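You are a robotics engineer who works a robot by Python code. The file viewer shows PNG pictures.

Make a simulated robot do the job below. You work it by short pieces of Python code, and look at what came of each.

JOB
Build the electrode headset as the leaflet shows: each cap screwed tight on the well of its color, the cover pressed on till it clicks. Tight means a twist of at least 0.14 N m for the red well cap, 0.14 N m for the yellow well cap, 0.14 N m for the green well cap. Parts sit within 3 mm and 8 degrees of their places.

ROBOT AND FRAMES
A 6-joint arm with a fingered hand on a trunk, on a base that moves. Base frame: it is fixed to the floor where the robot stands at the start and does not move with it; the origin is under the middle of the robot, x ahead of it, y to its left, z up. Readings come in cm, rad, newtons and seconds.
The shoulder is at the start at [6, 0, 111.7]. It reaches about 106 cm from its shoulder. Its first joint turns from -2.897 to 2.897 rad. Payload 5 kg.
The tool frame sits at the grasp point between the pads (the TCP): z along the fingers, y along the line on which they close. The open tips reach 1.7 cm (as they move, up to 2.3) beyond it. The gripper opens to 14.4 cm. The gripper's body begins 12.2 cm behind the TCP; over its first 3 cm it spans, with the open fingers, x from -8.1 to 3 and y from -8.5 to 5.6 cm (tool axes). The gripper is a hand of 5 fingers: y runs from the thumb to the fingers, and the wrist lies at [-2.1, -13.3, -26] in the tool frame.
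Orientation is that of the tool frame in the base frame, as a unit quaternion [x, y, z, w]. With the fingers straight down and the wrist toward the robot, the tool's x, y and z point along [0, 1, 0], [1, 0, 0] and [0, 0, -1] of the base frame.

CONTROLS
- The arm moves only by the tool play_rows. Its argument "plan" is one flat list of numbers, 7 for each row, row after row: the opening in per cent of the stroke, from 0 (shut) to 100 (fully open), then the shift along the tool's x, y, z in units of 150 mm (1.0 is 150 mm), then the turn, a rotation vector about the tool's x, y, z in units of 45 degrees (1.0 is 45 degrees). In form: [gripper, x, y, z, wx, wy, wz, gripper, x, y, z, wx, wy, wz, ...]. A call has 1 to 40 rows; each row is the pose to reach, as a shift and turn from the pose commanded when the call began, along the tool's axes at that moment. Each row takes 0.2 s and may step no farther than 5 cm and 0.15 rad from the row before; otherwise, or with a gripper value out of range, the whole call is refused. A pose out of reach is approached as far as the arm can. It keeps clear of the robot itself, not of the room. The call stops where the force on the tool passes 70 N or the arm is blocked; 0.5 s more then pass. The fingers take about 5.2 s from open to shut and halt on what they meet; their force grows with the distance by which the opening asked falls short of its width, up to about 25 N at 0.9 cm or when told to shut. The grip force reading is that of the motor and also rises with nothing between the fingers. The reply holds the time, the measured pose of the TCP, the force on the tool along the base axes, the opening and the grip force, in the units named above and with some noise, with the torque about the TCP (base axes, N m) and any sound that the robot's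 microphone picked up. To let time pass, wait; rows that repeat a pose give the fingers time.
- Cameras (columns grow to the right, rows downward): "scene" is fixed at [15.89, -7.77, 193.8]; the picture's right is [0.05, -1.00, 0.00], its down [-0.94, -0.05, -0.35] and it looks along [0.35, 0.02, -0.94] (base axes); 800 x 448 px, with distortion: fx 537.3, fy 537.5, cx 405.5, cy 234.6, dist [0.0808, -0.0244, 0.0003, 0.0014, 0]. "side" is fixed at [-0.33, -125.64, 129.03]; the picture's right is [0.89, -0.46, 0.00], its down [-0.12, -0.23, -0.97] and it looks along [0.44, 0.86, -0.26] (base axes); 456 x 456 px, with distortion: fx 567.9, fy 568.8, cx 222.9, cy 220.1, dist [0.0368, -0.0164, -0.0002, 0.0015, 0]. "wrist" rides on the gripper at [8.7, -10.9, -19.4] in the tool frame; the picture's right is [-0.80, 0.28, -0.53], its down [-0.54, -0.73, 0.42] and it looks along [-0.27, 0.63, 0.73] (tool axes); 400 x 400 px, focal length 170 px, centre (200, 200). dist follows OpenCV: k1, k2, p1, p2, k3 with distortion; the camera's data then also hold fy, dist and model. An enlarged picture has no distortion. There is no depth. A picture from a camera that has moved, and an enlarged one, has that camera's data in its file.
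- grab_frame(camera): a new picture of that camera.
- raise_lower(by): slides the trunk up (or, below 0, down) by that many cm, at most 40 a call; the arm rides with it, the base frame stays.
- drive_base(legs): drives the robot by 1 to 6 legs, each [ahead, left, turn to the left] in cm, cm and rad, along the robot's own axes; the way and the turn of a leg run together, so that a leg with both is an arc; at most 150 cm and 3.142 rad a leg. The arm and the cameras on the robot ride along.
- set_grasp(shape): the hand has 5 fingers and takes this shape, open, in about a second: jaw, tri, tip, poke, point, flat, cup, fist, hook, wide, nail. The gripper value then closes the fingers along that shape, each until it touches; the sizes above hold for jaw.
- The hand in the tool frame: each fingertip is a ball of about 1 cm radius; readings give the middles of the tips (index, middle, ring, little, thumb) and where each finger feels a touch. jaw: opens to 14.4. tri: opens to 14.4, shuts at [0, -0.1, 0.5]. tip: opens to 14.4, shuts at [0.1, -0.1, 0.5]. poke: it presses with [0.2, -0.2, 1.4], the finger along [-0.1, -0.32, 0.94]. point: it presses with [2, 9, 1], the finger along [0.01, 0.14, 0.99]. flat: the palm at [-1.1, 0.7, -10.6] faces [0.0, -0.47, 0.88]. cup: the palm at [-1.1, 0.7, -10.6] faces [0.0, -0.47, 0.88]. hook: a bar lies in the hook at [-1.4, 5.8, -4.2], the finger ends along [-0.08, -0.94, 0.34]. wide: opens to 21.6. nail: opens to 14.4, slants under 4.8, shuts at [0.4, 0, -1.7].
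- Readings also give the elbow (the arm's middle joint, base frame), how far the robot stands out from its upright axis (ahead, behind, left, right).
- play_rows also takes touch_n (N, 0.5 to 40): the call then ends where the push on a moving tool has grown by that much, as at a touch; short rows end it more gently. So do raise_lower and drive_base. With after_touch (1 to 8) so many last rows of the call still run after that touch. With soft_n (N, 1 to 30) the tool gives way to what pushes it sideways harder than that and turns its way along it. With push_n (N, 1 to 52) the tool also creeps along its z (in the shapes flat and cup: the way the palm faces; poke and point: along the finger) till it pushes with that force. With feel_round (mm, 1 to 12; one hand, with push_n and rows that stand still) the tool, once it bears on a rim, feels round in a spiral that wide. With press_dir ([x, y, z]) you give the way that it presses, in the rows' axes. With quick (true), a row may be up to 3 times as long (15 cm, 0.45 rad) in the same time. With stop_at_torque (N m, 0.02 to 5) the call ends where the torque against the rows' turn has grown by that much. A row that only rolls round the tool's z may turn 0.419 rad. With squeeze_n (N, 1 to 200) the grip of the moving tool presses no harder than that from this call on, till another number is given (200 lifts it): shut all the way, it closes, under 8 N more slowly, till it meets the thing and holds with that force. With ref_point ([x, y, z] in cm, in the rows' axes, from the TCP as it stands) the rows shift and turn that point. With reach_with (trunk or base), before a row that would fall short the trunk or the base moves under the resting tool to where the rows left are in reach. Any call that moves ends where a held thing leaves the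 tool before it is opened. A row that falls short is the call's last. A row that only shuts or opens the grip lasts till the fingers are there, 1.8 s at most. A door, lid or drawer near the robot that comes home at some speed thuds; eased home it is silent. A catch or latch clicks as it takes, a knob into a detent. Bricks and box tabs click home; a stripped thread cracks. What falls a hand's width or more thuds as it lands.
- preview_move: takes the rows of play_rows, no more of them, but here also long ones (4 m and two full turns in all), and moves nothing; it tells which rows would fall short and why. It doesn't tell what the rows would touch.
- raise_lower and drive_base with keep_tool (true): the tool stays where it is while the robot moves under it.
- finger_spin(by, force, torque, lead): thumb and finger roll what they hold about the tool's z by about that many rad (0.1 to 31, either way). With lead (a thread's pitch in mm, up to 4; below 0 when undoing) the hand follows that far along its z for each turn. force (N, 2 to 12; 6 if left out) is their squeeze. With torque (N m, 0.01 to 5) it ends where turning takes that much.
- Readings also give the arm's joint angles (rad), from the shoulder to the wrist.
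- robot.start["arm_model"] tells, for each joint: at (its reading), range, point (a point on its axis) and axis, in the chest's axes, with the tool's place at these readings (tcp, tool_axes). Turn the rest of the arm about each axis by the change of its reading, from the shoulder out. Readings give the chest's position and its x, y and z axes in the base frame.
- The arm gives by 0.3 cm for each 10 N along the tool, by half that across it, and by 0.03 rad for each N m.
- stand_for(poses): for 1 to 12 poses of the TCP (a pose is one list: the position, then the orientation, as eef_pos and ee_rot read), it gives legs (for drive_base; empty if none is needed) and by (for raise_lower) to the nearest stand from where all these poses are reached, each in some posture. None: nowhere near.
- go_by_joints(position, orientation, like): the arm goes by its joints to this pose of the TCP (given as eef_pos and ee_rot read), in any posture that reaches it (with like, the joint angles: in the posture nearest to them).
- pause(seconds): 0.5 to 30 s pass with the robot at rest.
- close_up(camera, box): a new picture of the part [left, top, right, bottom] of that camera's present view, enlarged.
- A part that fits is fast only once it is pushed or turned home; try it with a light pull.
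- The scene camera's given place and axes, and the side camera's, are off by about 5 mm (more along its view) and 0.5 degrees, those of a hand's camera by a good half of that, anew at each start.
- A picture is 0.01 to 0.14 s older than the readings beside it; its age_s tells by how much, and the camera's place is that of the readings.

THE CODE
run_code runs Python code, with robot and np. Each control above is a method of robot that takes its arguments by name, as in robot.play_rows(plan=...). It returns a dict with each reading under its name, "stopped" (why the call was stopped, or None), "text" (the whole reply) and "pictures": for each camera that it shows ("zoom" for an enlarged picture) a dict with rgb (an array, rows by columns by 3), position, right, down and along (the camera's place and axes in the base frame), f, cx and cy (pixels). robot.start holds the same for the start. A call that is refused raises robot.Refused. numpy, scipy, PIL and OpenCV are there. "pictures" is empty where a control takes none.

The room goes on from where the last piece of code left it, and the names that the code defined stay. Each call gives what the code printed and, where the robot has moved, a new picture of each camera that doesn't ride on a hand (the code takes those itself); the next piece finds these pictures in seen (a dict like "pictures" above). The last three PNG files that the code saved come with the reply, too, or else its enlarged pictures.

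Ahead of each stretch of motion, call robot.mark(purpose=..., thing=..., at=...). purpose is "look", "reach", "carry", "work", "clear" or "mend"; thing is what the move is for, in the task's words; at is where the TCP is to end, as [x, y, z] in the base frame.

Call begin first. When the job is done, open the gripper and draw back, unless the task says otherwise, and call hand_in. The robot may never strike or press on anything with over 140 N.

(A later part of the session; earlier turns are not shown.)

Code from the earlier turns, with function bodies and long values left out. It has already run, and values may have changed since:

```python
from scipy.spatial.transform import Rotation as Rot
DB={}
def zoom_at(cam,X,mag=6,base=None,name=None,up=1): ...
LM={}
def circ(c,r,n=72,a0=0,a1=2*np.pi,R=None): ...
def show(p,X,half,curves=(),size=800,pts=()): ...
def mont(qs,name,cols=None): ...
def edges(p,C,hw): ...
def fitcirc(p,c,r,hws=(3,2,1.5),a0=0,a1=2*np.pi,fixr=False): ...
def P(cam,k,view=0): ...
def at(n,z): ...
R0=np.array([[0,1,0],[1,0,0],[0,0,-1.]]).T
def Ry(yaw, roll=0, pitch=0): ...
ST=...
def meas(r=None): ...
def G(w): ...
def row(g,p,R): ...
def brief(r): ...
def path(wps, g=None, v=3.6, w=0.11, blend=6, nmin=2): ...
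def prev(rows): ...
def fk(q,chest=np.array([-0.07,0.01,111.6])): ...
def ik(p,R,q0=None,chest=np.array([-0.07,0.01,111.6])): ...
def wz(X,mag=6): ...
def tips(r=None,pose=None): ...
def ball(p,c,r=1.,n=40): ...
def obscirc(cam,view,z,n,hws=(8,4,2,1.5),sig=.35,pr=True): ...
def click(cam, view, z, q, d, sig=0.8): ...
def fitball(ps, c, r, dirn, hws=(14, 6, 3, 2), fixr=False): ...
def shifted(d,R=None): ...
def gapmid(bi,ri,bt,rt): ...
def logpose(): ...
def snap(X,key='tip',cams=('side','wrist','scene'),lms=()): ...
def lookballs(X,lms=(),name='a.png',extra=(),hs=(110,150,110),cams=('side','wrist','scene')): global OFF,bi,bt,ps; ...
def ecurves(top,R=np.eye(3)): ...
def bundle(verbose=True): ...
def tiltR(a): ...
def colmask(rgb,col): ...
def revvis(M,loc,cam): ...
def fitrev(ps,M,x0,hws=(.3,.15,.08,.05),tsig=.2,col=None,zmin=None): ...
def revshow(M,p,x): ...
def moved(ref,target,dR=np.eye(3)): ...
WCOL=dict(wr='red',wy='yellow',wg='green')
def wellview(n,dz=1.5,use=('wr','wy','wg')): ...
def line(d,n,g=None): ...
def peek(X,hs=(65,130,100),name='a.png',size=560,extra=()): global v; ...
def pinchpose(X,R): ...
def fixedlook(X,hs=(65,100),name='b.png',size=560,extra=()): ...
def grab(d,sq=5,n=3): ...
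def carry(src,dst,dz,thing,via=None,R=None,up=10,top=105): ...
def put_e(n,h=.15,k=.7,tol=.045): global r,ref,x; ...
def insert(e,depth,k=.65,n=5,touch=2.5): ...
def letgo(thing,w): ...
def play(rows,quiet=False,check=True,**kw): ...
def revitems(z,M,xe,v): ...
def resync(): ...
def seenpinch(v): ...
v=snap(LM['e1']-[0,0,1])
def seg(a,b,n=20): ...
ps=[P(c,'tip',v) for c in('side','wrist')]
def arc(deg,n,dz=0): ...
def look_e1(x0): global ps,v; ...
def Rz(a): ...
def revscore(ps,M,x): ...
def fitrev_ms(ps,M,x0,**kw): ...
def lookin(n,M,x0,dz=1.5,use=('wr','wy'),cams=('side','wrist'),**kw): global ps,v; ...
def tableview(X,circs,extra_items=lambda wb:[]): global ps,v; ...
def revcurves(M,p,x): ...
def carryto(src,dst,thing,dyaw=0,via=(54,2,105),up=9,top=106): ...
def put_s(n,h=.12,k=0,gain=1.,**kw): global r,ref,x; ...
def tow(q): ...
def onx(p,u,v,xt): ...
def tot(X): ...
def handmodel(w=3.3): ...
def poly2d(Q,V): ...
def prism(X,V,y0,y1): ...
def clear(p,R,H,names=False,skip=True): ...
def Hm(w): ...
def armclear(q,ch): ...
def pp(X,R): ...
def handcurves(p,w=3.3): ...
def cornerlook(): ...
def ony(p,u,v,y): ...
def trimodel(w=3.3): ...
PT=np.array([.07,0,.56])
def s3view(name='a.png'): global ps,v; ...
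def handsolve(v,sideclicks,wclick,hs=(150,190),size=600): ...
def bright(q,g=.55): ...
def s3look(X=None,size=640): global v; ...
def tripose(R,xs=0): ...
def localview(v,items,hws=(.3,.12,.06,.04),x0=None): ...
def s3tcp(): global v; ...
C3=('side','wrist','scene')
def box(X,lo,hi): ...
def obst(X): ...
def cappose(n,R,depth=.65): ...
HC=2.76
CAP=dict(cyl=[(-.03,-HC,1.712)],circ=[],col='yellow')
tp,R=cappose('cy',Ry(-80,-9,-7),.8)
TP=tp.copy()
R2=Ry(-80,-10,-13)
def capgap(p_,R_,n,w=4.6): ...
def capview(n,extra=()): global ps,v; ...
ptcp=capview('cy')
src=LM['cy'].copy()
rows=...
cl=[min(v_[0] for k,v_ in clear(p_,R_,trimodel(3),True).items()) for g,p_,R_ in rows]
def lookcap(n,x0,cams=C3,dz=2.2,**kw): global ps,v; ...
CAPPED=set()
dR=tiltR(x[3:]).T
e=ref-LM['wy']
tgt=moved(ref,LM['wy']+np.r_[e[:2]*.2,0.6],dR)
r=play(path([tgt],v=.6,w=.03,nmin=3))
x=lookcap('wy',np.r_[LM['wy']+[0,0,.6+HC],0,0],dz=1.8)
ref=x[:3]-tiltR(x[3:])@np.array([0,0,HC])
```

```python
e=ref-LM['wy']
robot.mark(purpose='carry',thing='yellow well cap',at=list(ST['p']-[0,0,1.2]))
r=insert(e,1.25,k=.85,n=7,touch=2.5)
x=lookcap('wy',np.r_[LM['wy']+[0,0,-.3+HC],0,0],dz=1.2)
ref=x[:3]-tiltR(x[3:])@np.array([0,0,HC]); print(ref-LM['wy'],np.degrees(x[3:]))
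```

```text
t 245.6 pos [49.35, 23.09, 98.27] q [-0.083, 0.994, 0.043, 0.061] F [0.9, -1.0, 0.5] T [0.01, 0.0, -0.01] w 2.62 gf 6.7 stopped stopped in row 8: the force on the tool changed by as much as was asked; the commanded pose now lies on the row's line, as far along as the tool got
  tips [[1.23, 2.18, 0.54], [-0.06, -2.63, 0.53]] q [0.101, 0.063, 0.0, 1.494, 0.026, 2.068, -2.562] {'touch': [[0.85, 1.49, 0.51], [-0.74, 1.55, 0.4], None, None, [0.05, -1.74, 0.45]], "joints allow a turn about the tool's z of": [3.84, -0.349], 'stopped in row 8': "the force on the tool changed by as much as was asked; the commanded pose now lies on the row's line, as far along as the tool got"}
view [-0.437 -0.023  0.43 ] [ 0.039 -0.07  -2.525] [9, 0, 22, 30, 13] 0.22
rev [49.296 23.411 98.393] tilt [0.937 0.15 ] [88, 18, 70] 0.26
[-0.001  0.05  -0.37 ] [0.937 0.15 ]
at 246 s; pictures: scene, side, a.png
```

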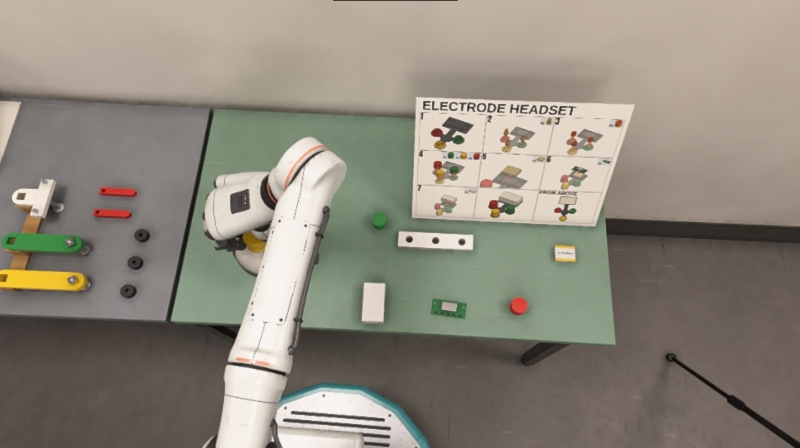

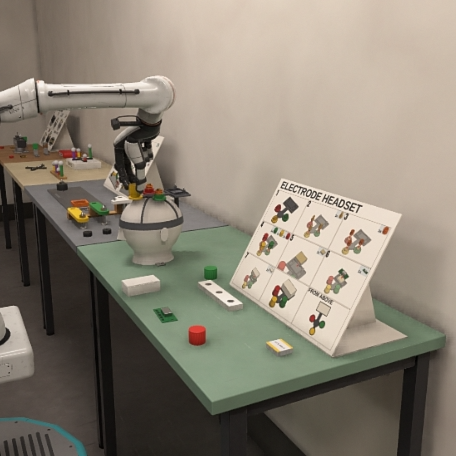

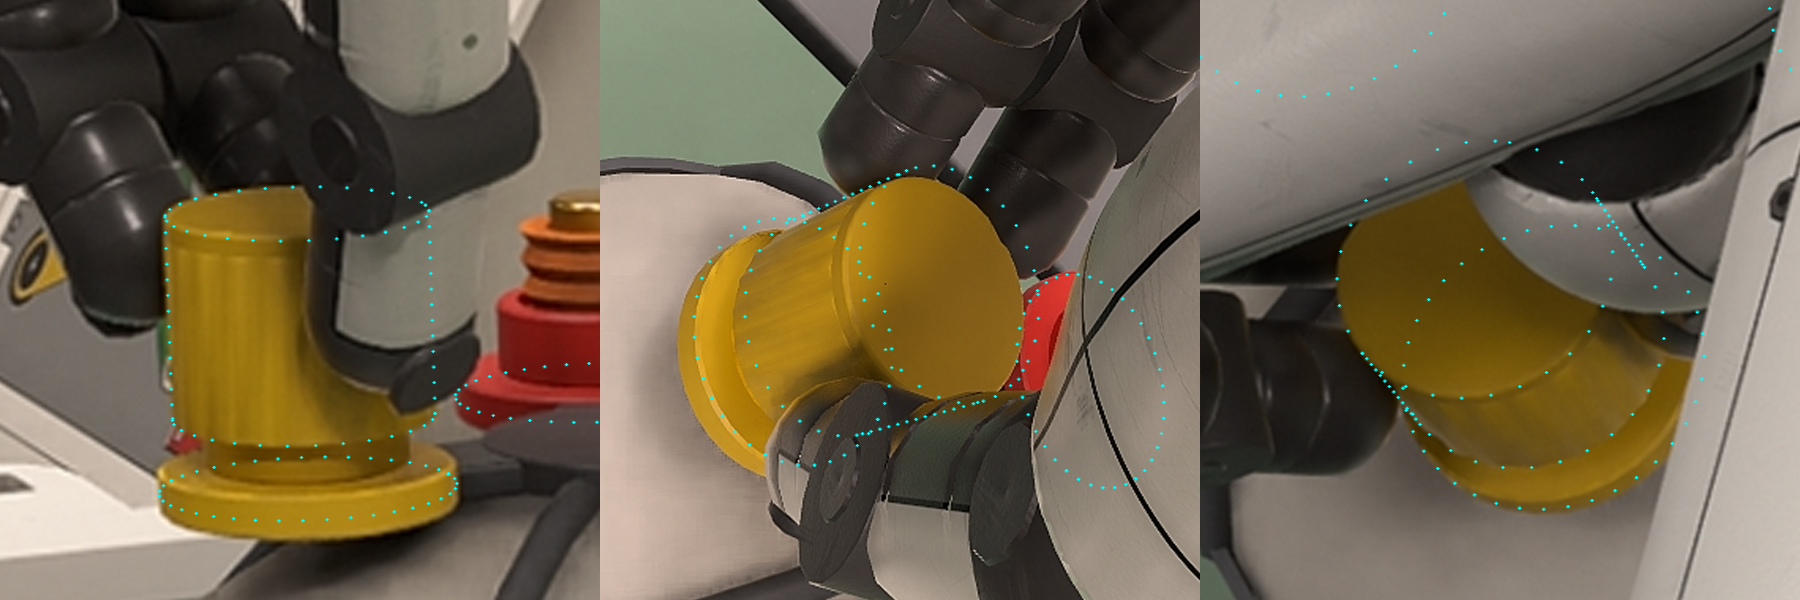

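```python
def turnrows(deg,c,g=None,w=.13,dz=0,dxy=(0,0)):
    # turn about the vertical through tool point c; deg>0 clockwise
    p0,R0_=ST['p'].copy(),ST['R'].copy(); pt=p0+R0_@np.array(c); a=abs(np.radians(deg)); n=2
    while True:
        k=np.arange(n); sp=np.minimum(1,np.minimum((k+1)/3,(n-k)/3))
        if a*sp.max()/sp.sum()<=w: break
        n+=1
    out=[]
    for u in np.cumsum(sp)/sp.sum():
        R=Rz(-deg*u)@R0_; out.append((ST['g'] if g is None else g,pt-R@np.array(c)+np.r_[dxy,dz]*u,R))
    return out
def down_tool(): return [float(a) for a in ST['R'].T@np.array([0,0,-1.])]
CT=np.array([-.07,.05,.5])
rows=turnrows(180,CT); prev(rows)
rows=turnrows(90,CT,w=.11)
robot.mark(purpose='work',thing='yellow well cap',at=list(rows[-1][1]))
r=play(rows+[rows[-1]]*2,push_n=2.5,press_dir=down_tool(),stop_at_torque=.22,squeeze_n=8)
print(r['text'])
def fixcap(n,h,dz=1.2):
    global v,ps
    M=dict(CAP,col=WCOL[n]); v=snap(LM[n]+[0,0,dz]); ps=[P(c,'tip',v) for c in('side','scene')]
    x=fitrev_ms(ps,M,np.r_[LM[n]+[0,0,h+HC],0,0])
    mont([show(P(c,'tip',v),LM[n]+[0,0,dz],hh,revshow(M,P(c,'tip',v),x)+[circ(LM[k]-[0,0,1.33],1.945,40) for k in WCOL],600) for c,hh in zip(C3,(110,190,150))],'a.png')
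    print('bottom',x[:3]-tiltR(x[3:])@np.array([0,0,HC])-LM[n],np.degrees(x[3:])); return x
x=fixcap('wy',-.45)
```

```text
every row is in reach
fingertips at the last pose, as now bent (base frame): [[51.2, 21.3, 97.6], [48.8, 20.8, 97.9], [47.1, 24.2, 107.7], [45.6, 24.2, 108.6], [49.2, 25.8, 97.4]]
t 249.6 pos [49.29, 23.31, 98.04] q [0.644, 0.762, -0.012, 0.075] F [1.2, -2.0, 2.8] T [0.02, -0.01, 0.03] w 2.66 gf 7.9 stopped None
  tips [[1.26, 2.22, 0.46], [0.01, -2.46, 0.39]] q [-0.288, -0.393, 0.0, 1.934, -0.487, 1.042, -0.162] {'mean force': [-0.1, -1.57, 2.85], 'touch': [[0.93, 1.46, 0.48], [-1.01, 1.59, 0.31], None, None, [0.01, -1.58, 0.51]], "joints allow a turn about the tool's z of": [2.094, -1.92]}
clock: 249.6
eef_pos: [49.29, 23.31, 98.04]
ee_rot: [0.644, 0.762, -0.012, 0.075]
ft_force: [1.2, -2.0, 2.8]
mean force: [-0.1, -1.57, 2.85]
wrist_torque: [0.02, -0.01, 0.03]
grip_width: 2.66
gripper_force: 7.9
shape: tri
fingertips: [[1.26, 2.22, 0.46], [-1.34, 2.27, 0.5], [-3.61, -0.6, -9.33], [-5.27, -0.78, -10.03], [0.01, -2.46, 0.39]]
touch: [[0.93, 1.46, 0.48], [-1.01, 1.59, 0.31], -, -, [0.01, -1.58, 0.51]]
joint angles: [-0.288, -0.393, 0.0, 1.934, -0.487, 1.042, -0.162]
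elbow: [-5.65, 11.42, 117.91]
joints allow a turn about the tool's z of: [2.094, -1.92]
trunk travel left (down, up): [-24.6, 34.4]
robot x, y, heading: [-2.13, 14.04, -0.027]
stands out: [58.7, 31.9, 31.9, 31.9]
chest position: [-1.89, 14.1, 83.75]
chest axes: [[0.9996, -0.0291, -0.0001], [0.0291, 0.9996, -0.0004], [0.0001, 0.0004, 1.0]]
rev [49.315 23.361 98.359] tilt [1.25 0.18] [109, 38] 0.25
bottom [ 0.016  0.014 -0.405] [1.25 0.18]
at 250 s; pictures: scene, side, a.png
```

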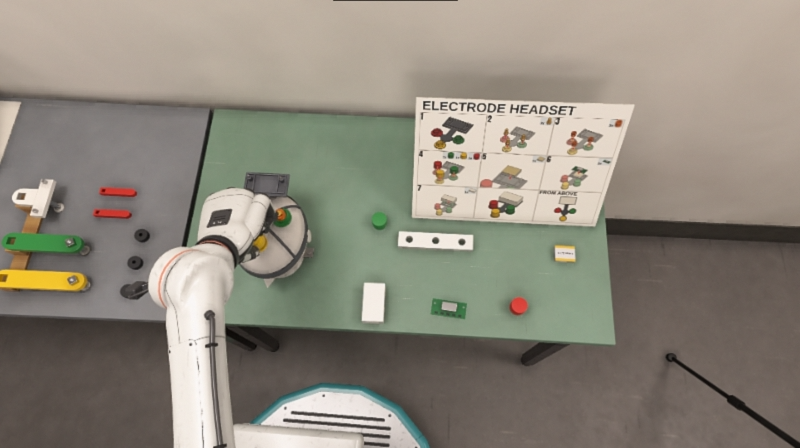

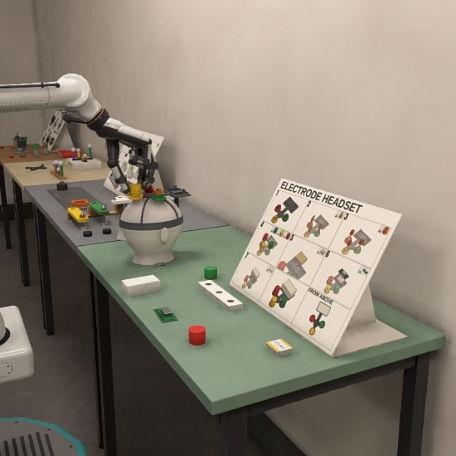

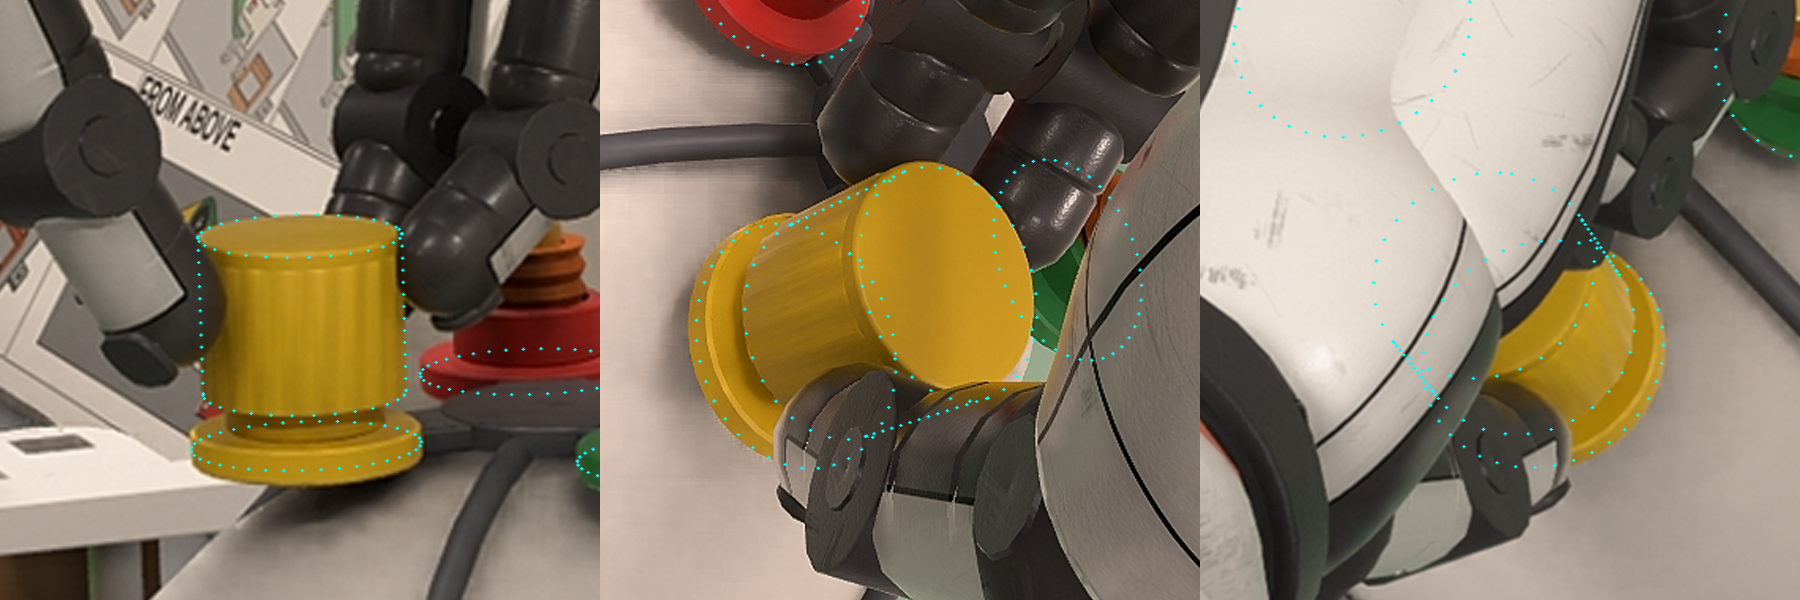

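```python
rows=turnrows(100,CT,w=.11,dxy=(0,-.08))
robot.mark(purpose='work',thing='yellow well cap',at=list(rows[-1][1]))
r=play(rows+[rows[-1]]*2,push_n=2.5,press_dir=down_tool(),stop_at_torque=.22)
x=fixcap('wy',-.5)
```

```text
t 253.8 pos [49.66, 23.39, 97.94] q [0.997, 0.0, -0.066, 0.039] F [-1.6, 0.6, 3.6] T [0.0, -0.05, 0.04] w 2.61 gf 7.7 stopped None
  tips [[1.35, 2.22, 0.6], [0.01, -2.46, 0.39]] q [-0.513, 0.236, 0.0, 1.29, -1.801, 2.716, 0.684] {'mean force': [-1.94, -0.18, 2.95], 'touch': [[0.93, 1.47, 0.61], [-1.05, 1.62, 0.3], None, None, [-0.05, -1.6, 0.49]], "joints allow a turn about the tool's z of": [0.0, -3.491]}
rev [49.305 23.456 98.278] tilt [1.369 0.122] [77, 46] 0.26
bottom [ 0.008  0.115 -0.485] [1.369 0.122]
at 254 s; pictures: scene, side, a.png
```

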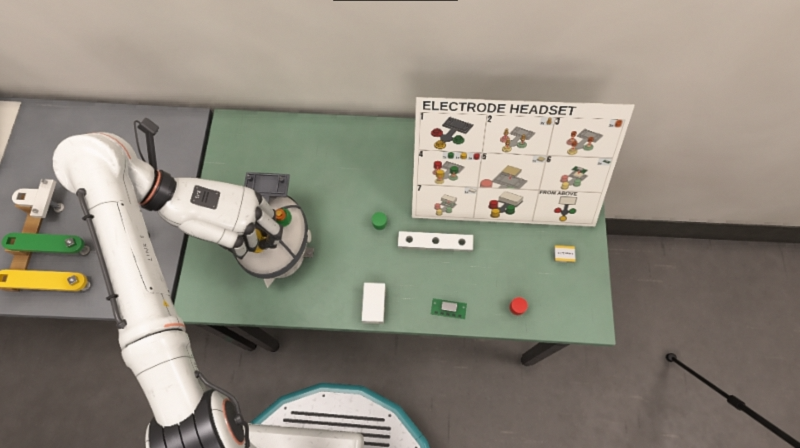

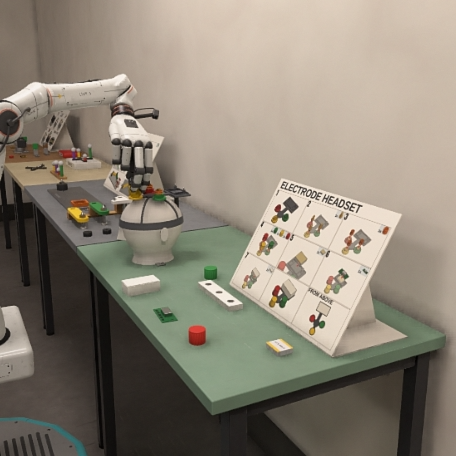

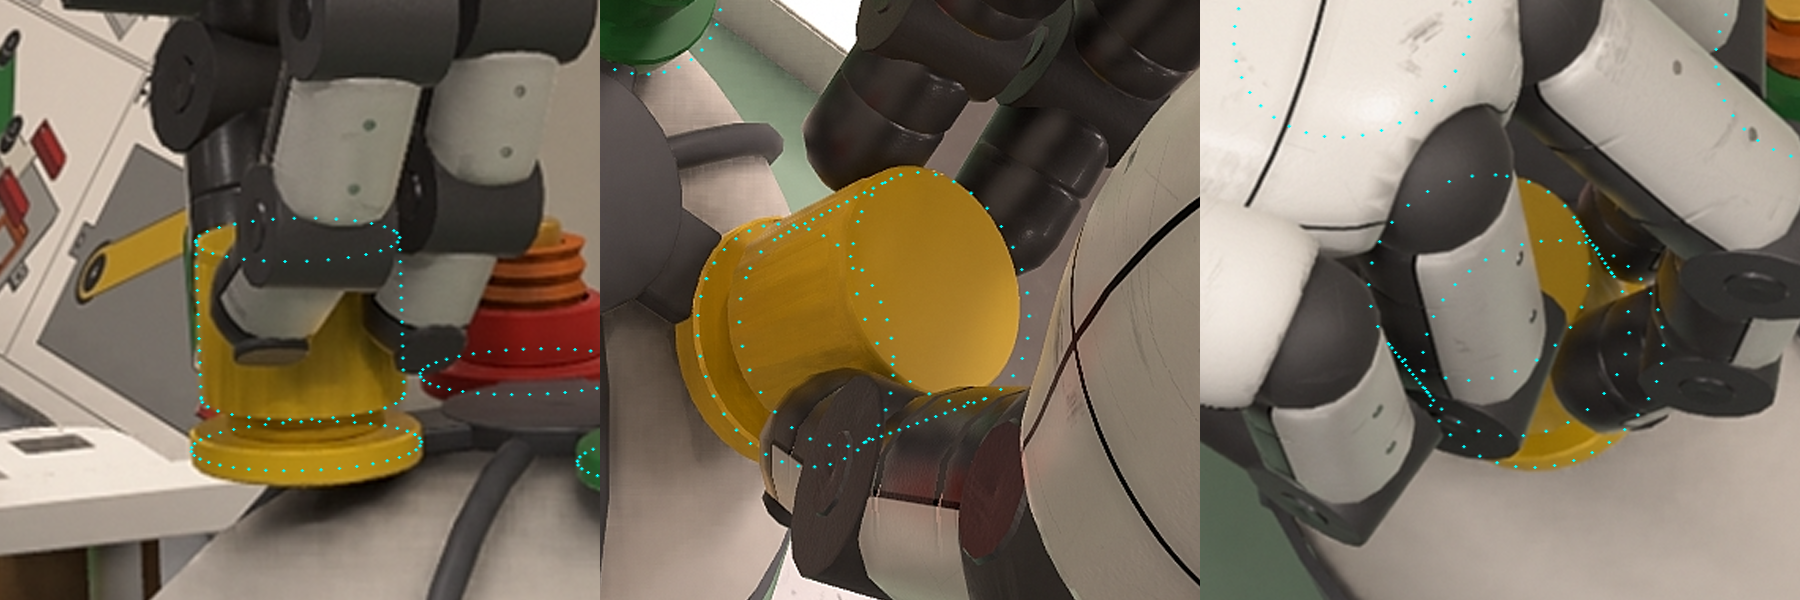

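```python
def yawof(R):
    D=R@R0.T; q=Rot.from_matrix(D).as_quat(); a=np.degrees(2*np.arctan2(q[2],q[3])); return (a+180)%360-180
def swingrows(yaw1,pt1,c,g,w=.135,tilt=(0,0)):
    p0,Ra=ST['p'].copy(),ST['R'].copy(); pt0=p0+Ra@c; y0=yawof(Ra)
    T0=Rot.from_matrix(Ry(y0).T@Ra).as_rotvec(); T1=Rot.from_matrix(Ry(0).T@Ry(0,*tilt)).as_rotvec(); a=abs(np.radians(yaw1-y0)); n=2
    while True:
        k=np.arange(n); sp=np.minimum(1,np.minimum((k+1)/3,(n-k)/3))
        if a*sp.max()/sp.sum()<=w: break
        n+=1
    out=[]
    for u in np.cumsum(sp)/sp.sum():
        u2=min(1,u*2.5); R=Ry(y0+(yaw1-y0)*u)@Rot.from_rotvec(T0+(T1-T0)*u2).as_matrix(); out.append((g,pt0+(np.array(pt1)-pt0)*u-R@c,R))
    return out
pt=ST['p']+ST['R']@CT; print(pt,yawof(ST['R']))
CT=np.array([-.03,.07,.5])
rows=[(G(4.4),ST['p'],ST['R'])]+swingrows(100,np.array([49.46,23.17,pt[2]-.2]),CT,G(4.4))
print(len(rows)); prev(rows)
robot.mark(purpose='reach',thing='yellow well cap',at=list(rows[-1][1]))
r=play(rows+[(0,)+rows[-1][1:]]*2,squeeze_n=11)
x=fixcap('wy',-.5)
```

```text
[49.525 23.302 97.459] -90.0
28
would fall short: row 26, 27, 28 (row 26: joint 5 at its end (1 is at the shoulder); short by 0.1 cm and 2.985 rad; another posture of the arm reaches the last pose; with reach_with the robot looks for a place from which the rows are in reach)
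fingertips at the last pose, as now bent (base frame): [[47.8, 24.8, 97.1], [50.3, 25.4, 97.1], [53.1, 22.9, 106.9], [54.7, 22.9, 107.6], [49.8, 20.4, 97.2]]
Traceback (most recent call last):
  File "code104", line 19, in <module>
    r=play(rows+[(0,)+rows[-1][1:]]*2,squeeze_n=11)
  File "code34", line 6, in play
    if not t.startswith('every row is in reach'): raise RuntimeError(t)
                                                  ^^^^^^^^^^^^^^^^^^^^^
RuntimeError: would fall short: row 26, 27, 28, 29, 30 (row 26: joint 5 at its end (1 is at the shoulder); short by 0.1 cm and 2.985 rad; another posture of the arm reaches the last pose; with reach_with the robot looks for a place from which the rows are in reach)
fingertips at the last pose, as now bent (base frame): [[47.8, 24.8, 97.1], [50.3, 25.4, 97.1], [53.1, 22.9, 106.9], [54.7, 22.9, 107.6], [49.8, 20.4, 97.2]]
at 254 s; pictures: scene, side
```

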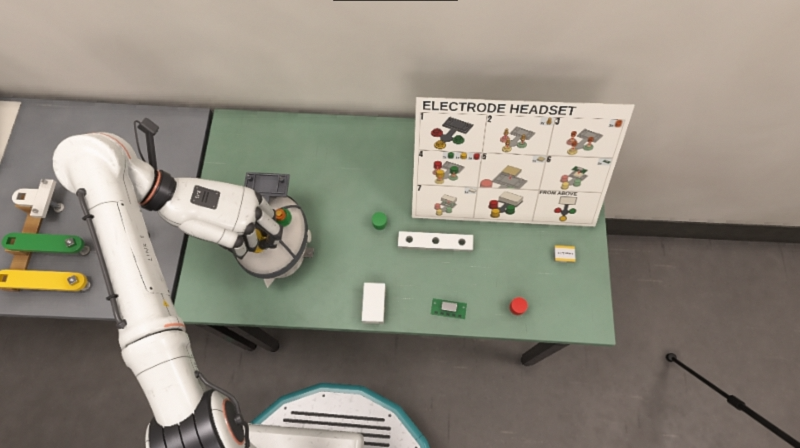

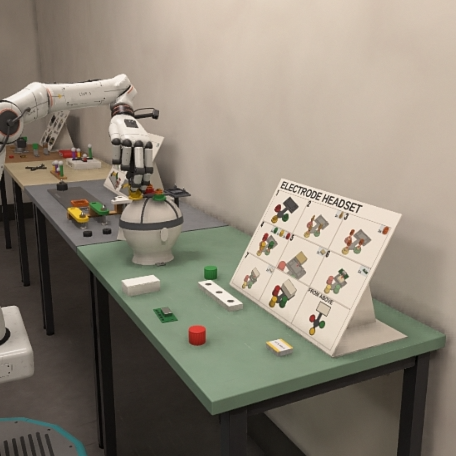

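```python
rows=[(G(4.4),ST['p'],ST['R'])]+swingrows(86,np.array([49.46,23.19,pt[2]-.2]),CT,G(4.4))
print(len(rows)); prev(rows)
robot.mark(purpose='reach',thing='yellow well cap',at=list(rows[-1][1]))
r=play(rows+[(0,)+rows[-1][1:]]*2,squeeze_n=11)
x=fixcap('wy',-.5)
```

```text
26
every row is in reach
fingertips at the last pose, as now bent (base frame): [[48.3, 25.2, 97.1], [50.9, 25.1, 97.1], [53.0, 22.0, 106.9], [54.6, 21.7, 107.6], [49.2, 20.4, 97.2]]
t 262.1 pos [49.49, 22.83, 97.57] q [0.037, 0.999, 0.002, -0.003] F [0.3, 0.7, -1.0] T [0.02, -0.02, 0.0] w 2.8 gf 8.8 stopped None
  tips [[1.21, 2.39, 0.59], [0.02, -2.47, 0.43]] q [0.068, 0.054, 0.0, 1.492, 0.009, 1.962, -2.217] {'mean force': [0.22, 0.76, 0.04], 'touch': [[0.72, 1.67, 0.64], [-0.89, 1.67, 0.64], None, None, [0.05, -1.52, 0.41]], "joints allow a turn about the tool's z of": [3.316, -0.524]}
rev [49.29  23.417 98.293] tilt [0.89  0.039] [85, 65] 0.24
bottom [-0.002  0.054 -0.471] [0.89  0.039]
at 262 s; pictures: scene, side, a.png
```

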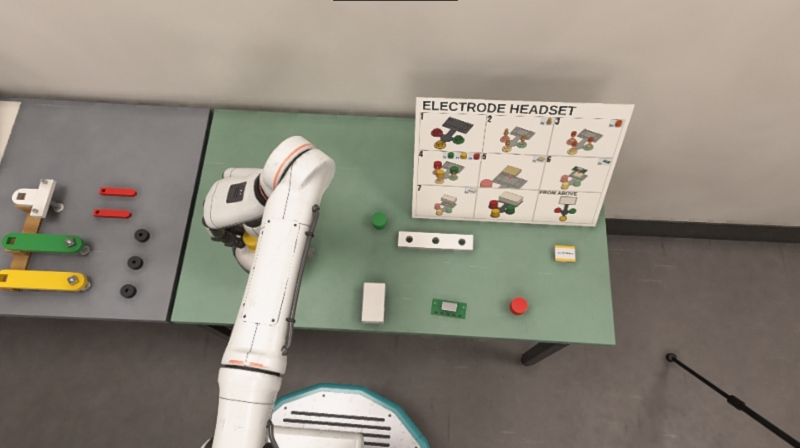

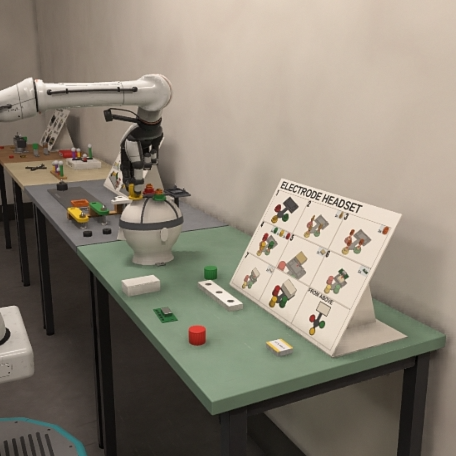

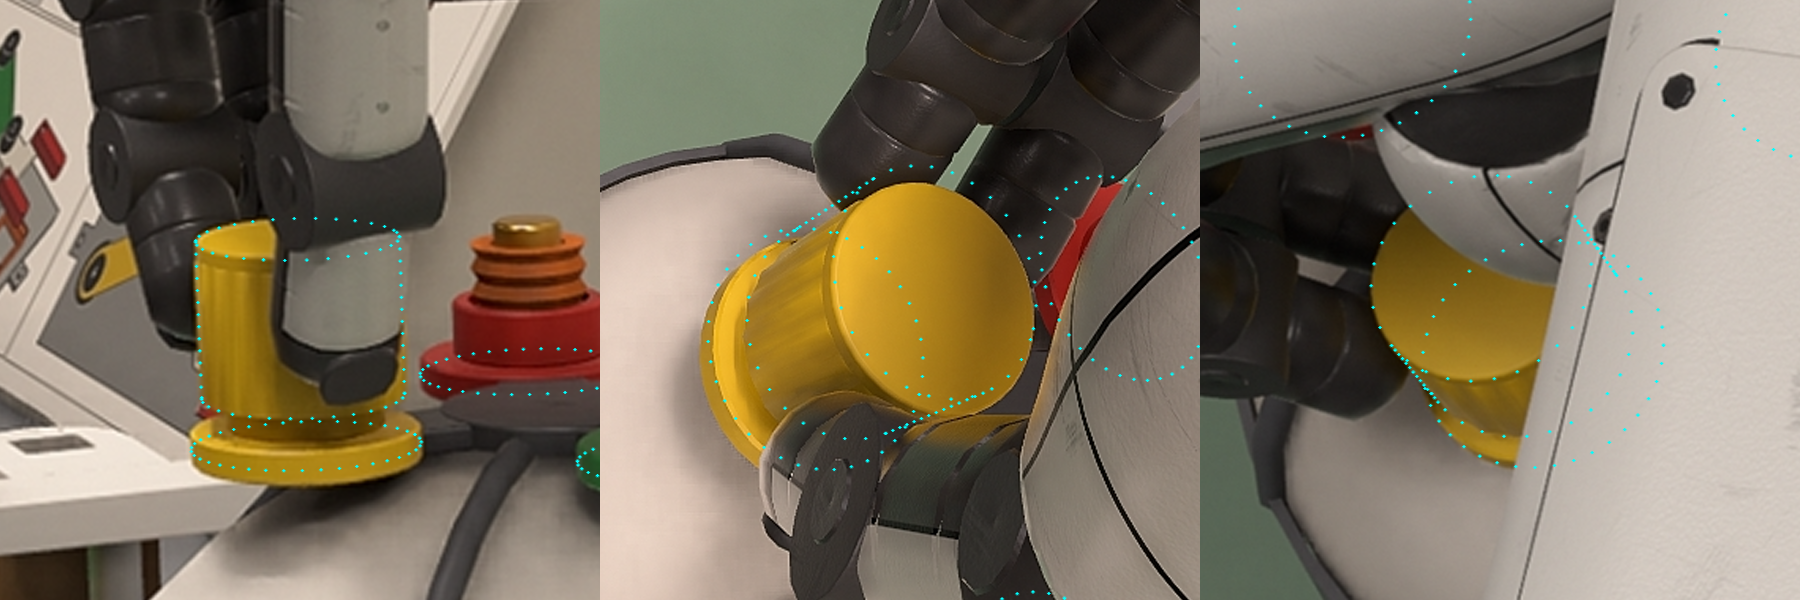

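```python
ST['p'],ST['R']=meas()
CT=np.array([0,.13,.5])
rows=turnrows(172,CT,w=.11)
robot.mark(purpose='work',thing='yellow well cap',at=list(rows[-1][1]))
r=play(rows+[rows[-1]]*2,push_n=2,press_dir=down_tool(),stop_at_torque=.22)
print(yawof(ST['R']),[k for k in r])
x=fixcap('wy',-.6)
```

```text
t 268.6 pos [49.4, 23.33, 97.52] q [1.0, 0.029, 0.006, 0.004] F [2.5, 0.9, 1.0] T [0.01, 0.01, 0.0] w 2.81 gf 11.2 stopped None
  tips [[1.2, 2.37, 0.51], [0.02, -2.47, 0.43]] q [-0.524, 0.086, 0.0, 1.463, -1.475, 2.327, 1.058] {'mean force': [1.52, 1.56, 2.13], 'touch': [[0.72, 1.61, 0.46], [-1.03, 1.62, 0.53], None, None, [0.13, -1.59, 0.31]], "joints allow a turn about the tool's z of": [0.349, -3.491]}
-86.67777590962022 ['stopped', 'text', 'clock', 'eef_pos', 'ee_rot', 'ft_force', 'mean force', 'wrist_torque', 'grip_width', 'gripper_force', 'shape', 'fingertips', 'touch', 'joint angles', 'elbow', "joints allow a turn about the tool's z of", 'trunk travel left (down, up)', 'robot x, y, heading', 'stands out', 'chest position', 'chest axes', 'pictures']
rev [49.332 23.604 98.151] tilt [ 1.407 -0.374] [80, 19] 0.24
bottom [ 0.059  0.265 -0.612] [ 1.407 -0.374]
at 269 s; pictures: scene, side, a.png
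```

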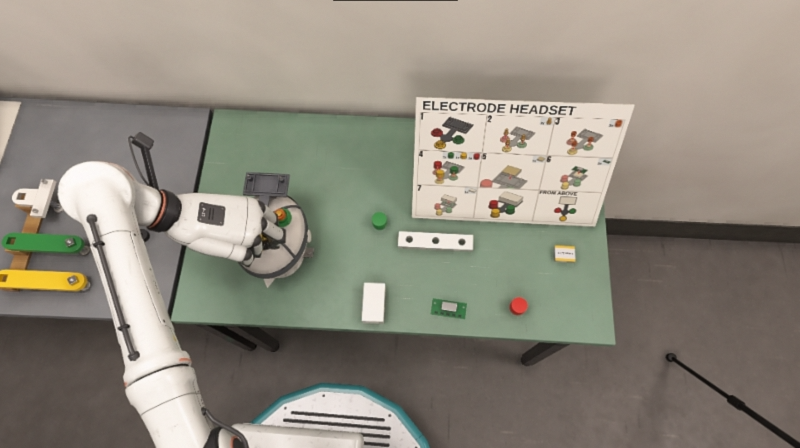

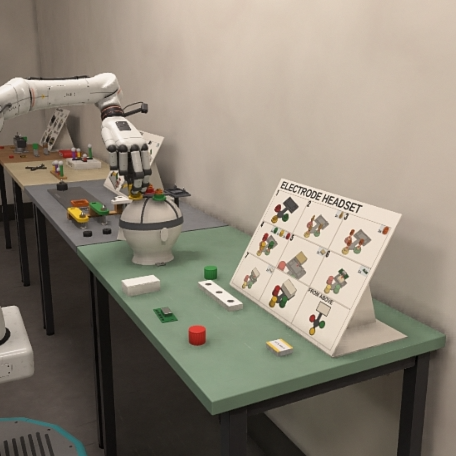

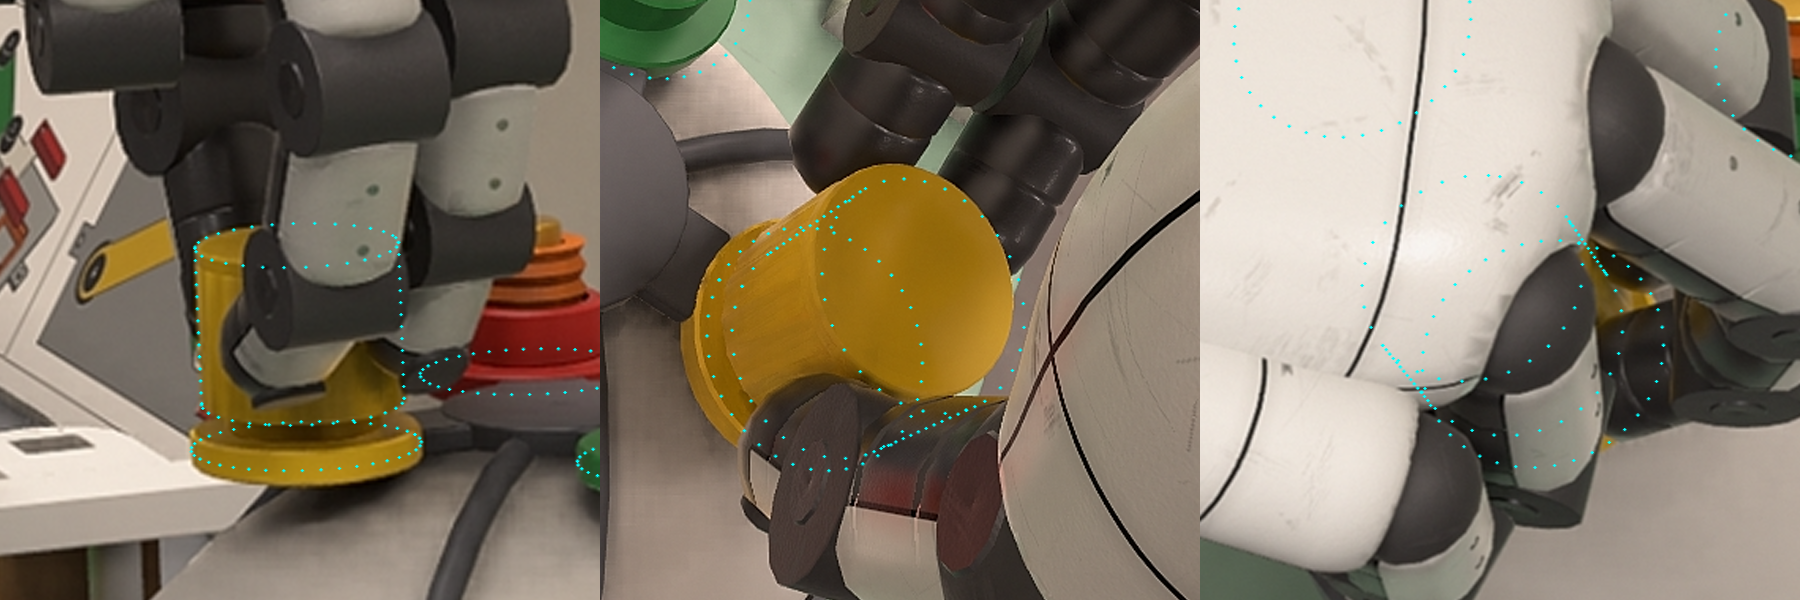

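```python
def stroke(thing,y1,deg,sq=11,dz=0,w=.11,tq=.22,gw=4.4):
    F=np.array(ST['r'].get('mean force',[0,0,0]),float)
    pt=ST['p']+ST['R']@CT+np.r_[F[:2]*.015,dz]
    rows=[(G(gw),ST['p'],ST['R'])]+swingrows(y1,pt,CT,G(gw))
    robot.mark(purpose='reach',thing=thing,at=list(rows[-1][1]))
    r=play(rows+[(0,)+rows[-1][1:]]*2,squeeze_n=sq); ST['p'],ST['R']=meas()
    F=np.array(r['mean force'])
    assert np.linalg.norm(F)<7 and 2.4<r['grip_width']<3.1
    rows=turnrows(deg,CT,w=w,dxy=F[:2]*.015)
    robot.mark(purpose='work',thing=thing,at=list(rows[-1][1]))
    r=play(rows+[rows[-1]]*2,push_n=2,press_dir=down_tool(),stop_at_torque=tq); print('yaw',yawof(ST['R'])); return r
r=stroke('yellow well cap',86,172)
x=fixcap('wy',-.65)
```

```text
t 276.9 pos [49.48, 22.96, 97.51] q [0.033, 0.999, 0.001, -0.001] F [1.5, 0.8, 0.3] T [0.02, 0.01, 0.03] w 2.87 gf 8.5 stopped None
  tips [[1.17, 2.51, 0.51], [0.02, -2.47, 0.43]] q [0.066, 0.056, 0.0, 1.497, 0.009, 1.958, -2.224] {'mean force': [0.42, 0.54, -0.06], 'touch': [[0.73, 1.83, 0.51], [-0.98, 1.67, 0.67], None, None, [0.14, -1.52, 0.4]], "joints allow a turn about the tool's z of": [3.316, -0.524]}
t 283.6 pos [49.57, 23.32, 97.16] q [0.999, 0.036, 0.002, 0.002] F [1.8, 0.7, 2.5] T [-0.03, -0.01, 0.04] w 2.81 gf 10.5 stopped None
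  tips [[1.15, 2.24, 0.52], [-0.06, -2.48, 0.41]] q [-0.518, 0.084, 0.0, 1.47, -1.457, 2.311, 1.054] {'mean force': [1.87, 0.81, 2.73], 'touch': [[0.68, 1.71, 0.51], [-1.0, 1.55, 0.47], None, None, [-0.05, -1.64, 0.39]], "joints allow a turn about the tool's z of": [0.349, -3.491]}
yaw -85.87236054308607
rev [49.28  23.467 98.082] tilt [ 1.185 -0.181] [74, 8] 0.25
bottom [-0.002  0.117 -0.682] [ 1.185 -0.181]
at 284 s; pictures: scene, side, a.png
```

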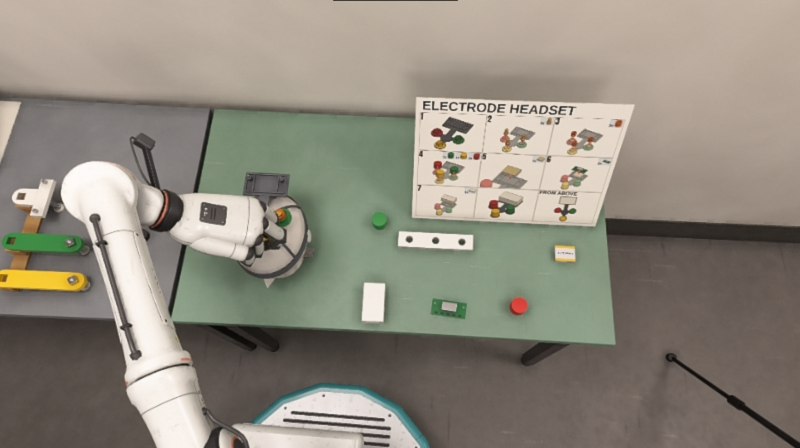

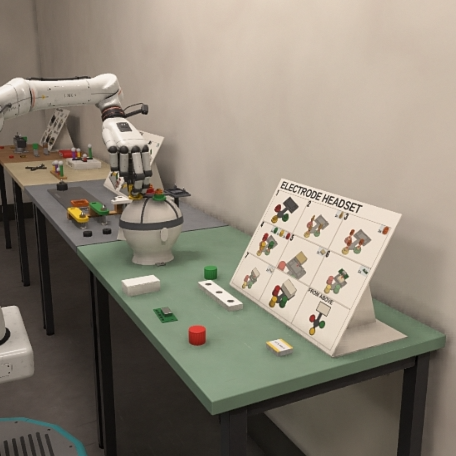

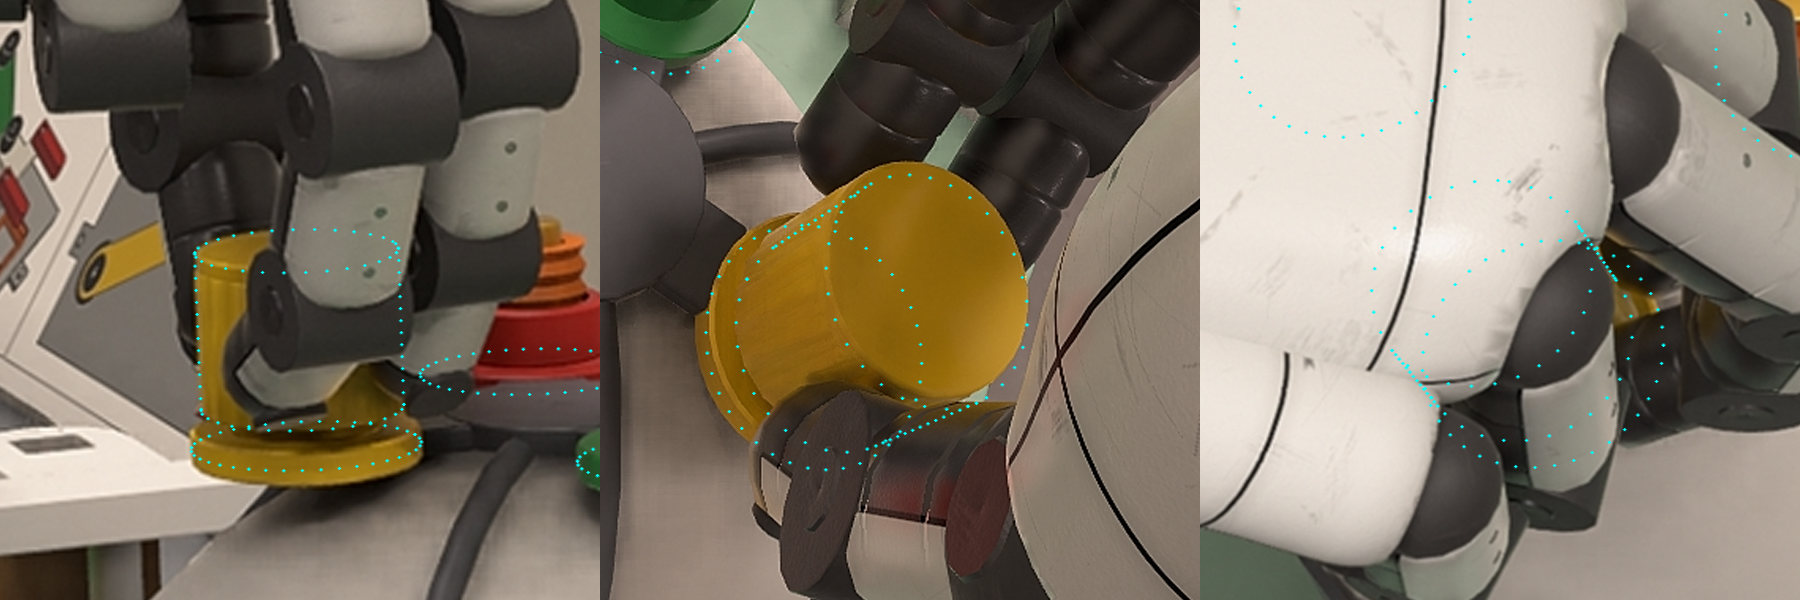

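```python
r=stroke('yellow well cap',86,172,dz=.3,w=.10)
print(r['text'])
x=fixcap('wy',-.75)
```

```text
t 291.6 pos [49.62, 22.99, 97.35] q [0.036, 0.999, 0.002, -0.002] F [0.8, 1.7, -0.3] T [0.03, 0.01, -0.02] w 2.85 gf 7.4 stopped None
  tips [[1.31, 2.44, 0.49], [-0.02, -2.56, 0.4]] q [0.068, 0.058, 0.0, 1.496, 0.01, 1.96, -2.218] {'mean force': [0.48, 1.71, 0.26], 'touch': [[0.99, 1.73, 0.51], [-0.81, 1.86, 0.61], None, None, [-0.15, -1.55, 0.45]], "joints allow a turn about the tool's z of": [3.316, -0.524]}
t 299.1 pos [49.41, 23.35, 97.13] q [0.999, 0.038, 0.003, 0.003] F [-0.2, 0.7, 1.8] T [0.02, -0.05, 0.06] w 2.93 gf 10.9 stopped None
  tips [[1.26, 2.38, 0.45], [-0.02, -2.56, 0.4]] q [-0.522, 0.08, 0.0, 1.475, -1.457, 2.306, 1.061] {'mean force': [-0.62, 1.34, 2.16], 'touch': [[0.89, 1.59, 0.51], [-0.84, 1.62, 0.48], None, None, [-0.18, -1.59, 0.38]], "joints allow a turn about the tool's z of": [0.349, -3.491]}
yaw -85.64326235223916
clock: 299.1
eef_pos: [49.41, 23.35, 97.13]
ee_rot: [0.999, 0.038, 0.003, 0.003]
ft_force: [-0.2, 0.7, 1.8]
mean force: [-0.62, 1.34, 2.16]
wrist_torque: [0.02, -0.05, 0.06]
grip_width: 2.93
gripper_force: 10.9
shape: tri
fingertips: [[1.26, 2.38, 0.45], [-1.23, 2.28, 0.47], [-3.53, -0.57, -9.29], [-5.26, -0.78, -10.02], [-0.02, -2.56, 0.4]]
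touch: [[0.89, 1.59, 0.51], [-0.84, 1.62, 0.48], -, -, [-0.18, -1.59, 0.38]]
joint angles: [-0.522, 0.08, 0.0, 1.475, -1.457, 2.306, 1.061]
elbow: [9.95, 16.83, 118.69]
joints allow a turn about the tool's z of: [0.349, -3.491]
trunk travel left (down, up): [-24.6, 34.4]
robot x, y, heading: [-2.13, 14.04, -0.027]
stands out: [60.1, 31.9, 31.9, 31.9]
chest position: [-1.85, 14.14, 83.75]
chest axes: [[0.9996, -0.0292, -0.0005], [0.0292, 0.9996, -0.0009], [0.0005, 0.0009, 1.0]]
rev [49.263 23.407 98.009] tilt [ 0.977 -0.404] [81, 10] 0.25
bottom [-0.008  0.047 -0.754] [ 0.977 -0.404]
at 299 s; pictures: scene, side, a.png
```

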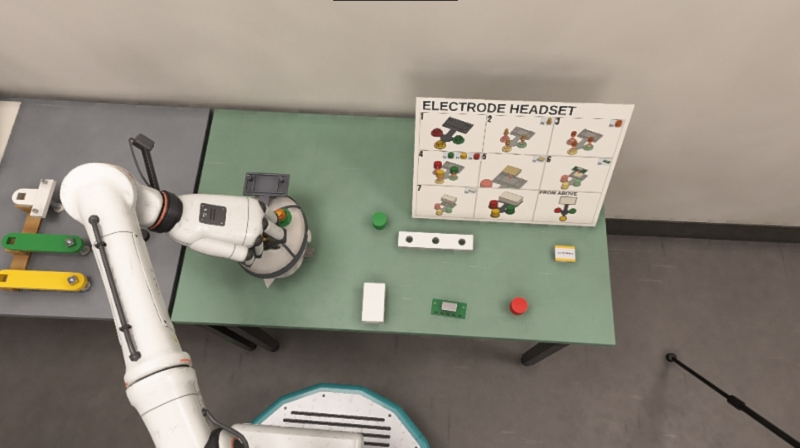

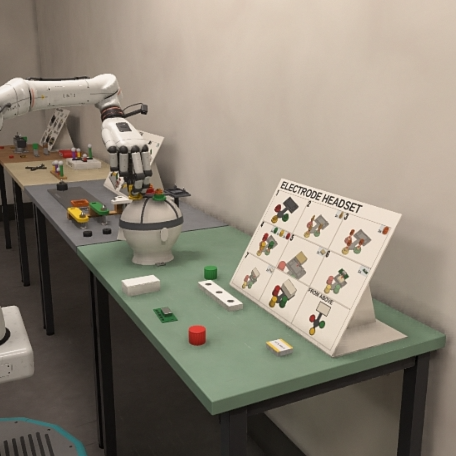

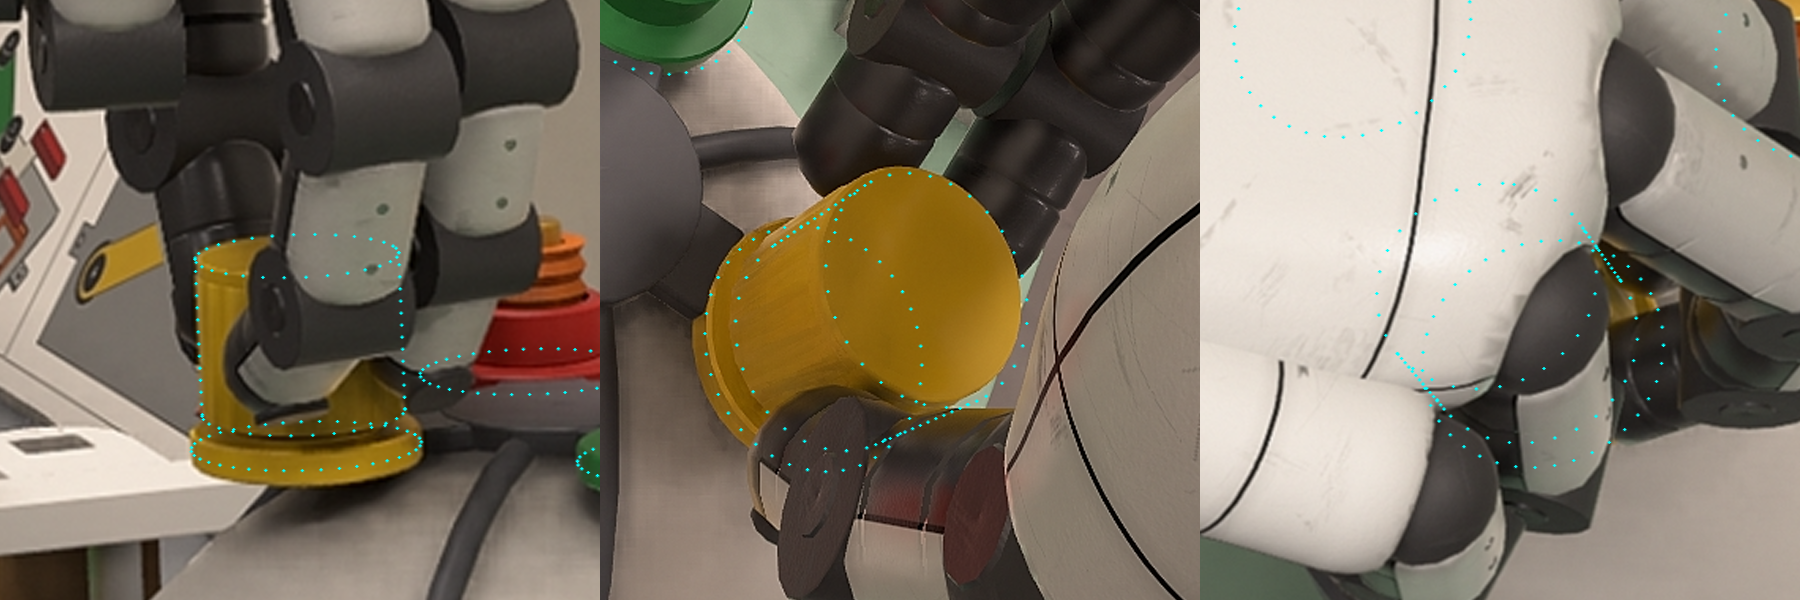

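```python
r=stroke('yellow well cap',86,160,dz=.2,w=.085,sq=12)
print(r['text'])
x=fixcap('wy',-.8)
```

```text
t 307.4 pos [49.55, 22.91, 97.33] q [0.039, 0.999, -0.002, -0.002] F [-0.2, 1.0, -0.3] T [0.04, 0.01, 0.03] w 2.66 gf 9.3 stopped None
  tips [[1.28, 2.57, 0.46], [0.03, -2.44, 0.4]] q [0.066, 0.056, 0.0, 1.497, 0.01, 1.948, -2.21] {'mean force': [1.05, 1.66, -0.04], 'touch': [[0.77, 1.79, 0.5], [-0.91, 1.65, 0.58], None, None, [-0.03, -1.43, 0.43]], "joints allow a turn about the tool's z of": [3.316, -0.524]}
t 315.2 pos [49.34, 23.24, 97.26] q [0.991, 0.136, 0.003, -0.004] F [-3.7, 0.0, 1.6] T [-0.04, -0.01, 0.07] w 2.77 gf 12.1 stopped None
  tips [[1.19, 2.32, 0.52], [0.05, -2.5, 0.35]] q [-0.522, -0.002, 0.0, 1.566, -1.344, 2.098, 1.033] {'mean force': [-5.92, 0.4, 2.74], 'touch': [[0.84, 1.64, 0.48], [-0.86, 1.49, 0.61], None, None, [-0.1, -1.62, 0.44]], "joints allow a turn about the tool's z of": [0.524, -3.316]}
yaw -74.37163828776103
clock: 315.2
eef_pos: [49.34, 23.24, 97.26]
ee_rot: [0.991, 0.136, 0.003, -0.004]
ft_force: [-3.7, 0.0, 1.6]
mean force: [-5.92, 0.4, 2.74]
wrist_torque: [-0.04, -0.01, 0.07]
grip_width: 2.77
gripper_force: 12.1
shape: tri
fingertips: [[1.19, 2.32, 0.52], [-1.22, 2.25, 0.64], [-3.6, -0.6, -9.26], [-5.17, -0.79, -9.97], [0.05, -2.5, 0.35]]
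touch: [[0.84, 1.64, 0.48], [-0.86, 1.49, 0.61], -, -, [-0.1, -1.62, 0.44]]
joint angles: [-0.522, -0.002, 0.0, 1.566, -1.344, 2.098, 1.033]
elbow: [7.21, 15.66, 119.2]
joints allow a turn about the tool's z of: [0.524, -3.316]
trunk travel left (down, up): [-24.6, 34.4]
robot x, y, heading: [-2.13, 14.04, -0.027]
stands out: [57.3, 31.9, 31.9, 31.9]
chest position: [-1.88, 14.13, 83.75]
chest axes: [[0.9996, -0.0292, -0.0002], [0.0292, 0.9996, -0.0008], [0.0002, 0.0008, 1.0]]
rev [49.031 22.675 98.074] tilt [ 0.925 -0.027] [85, 0] 0.22
bottom [-0.258 -0.687 -0.69 ] [ 0.925 -0.027]
at 315 s; pictures: scene, side, a.png
```

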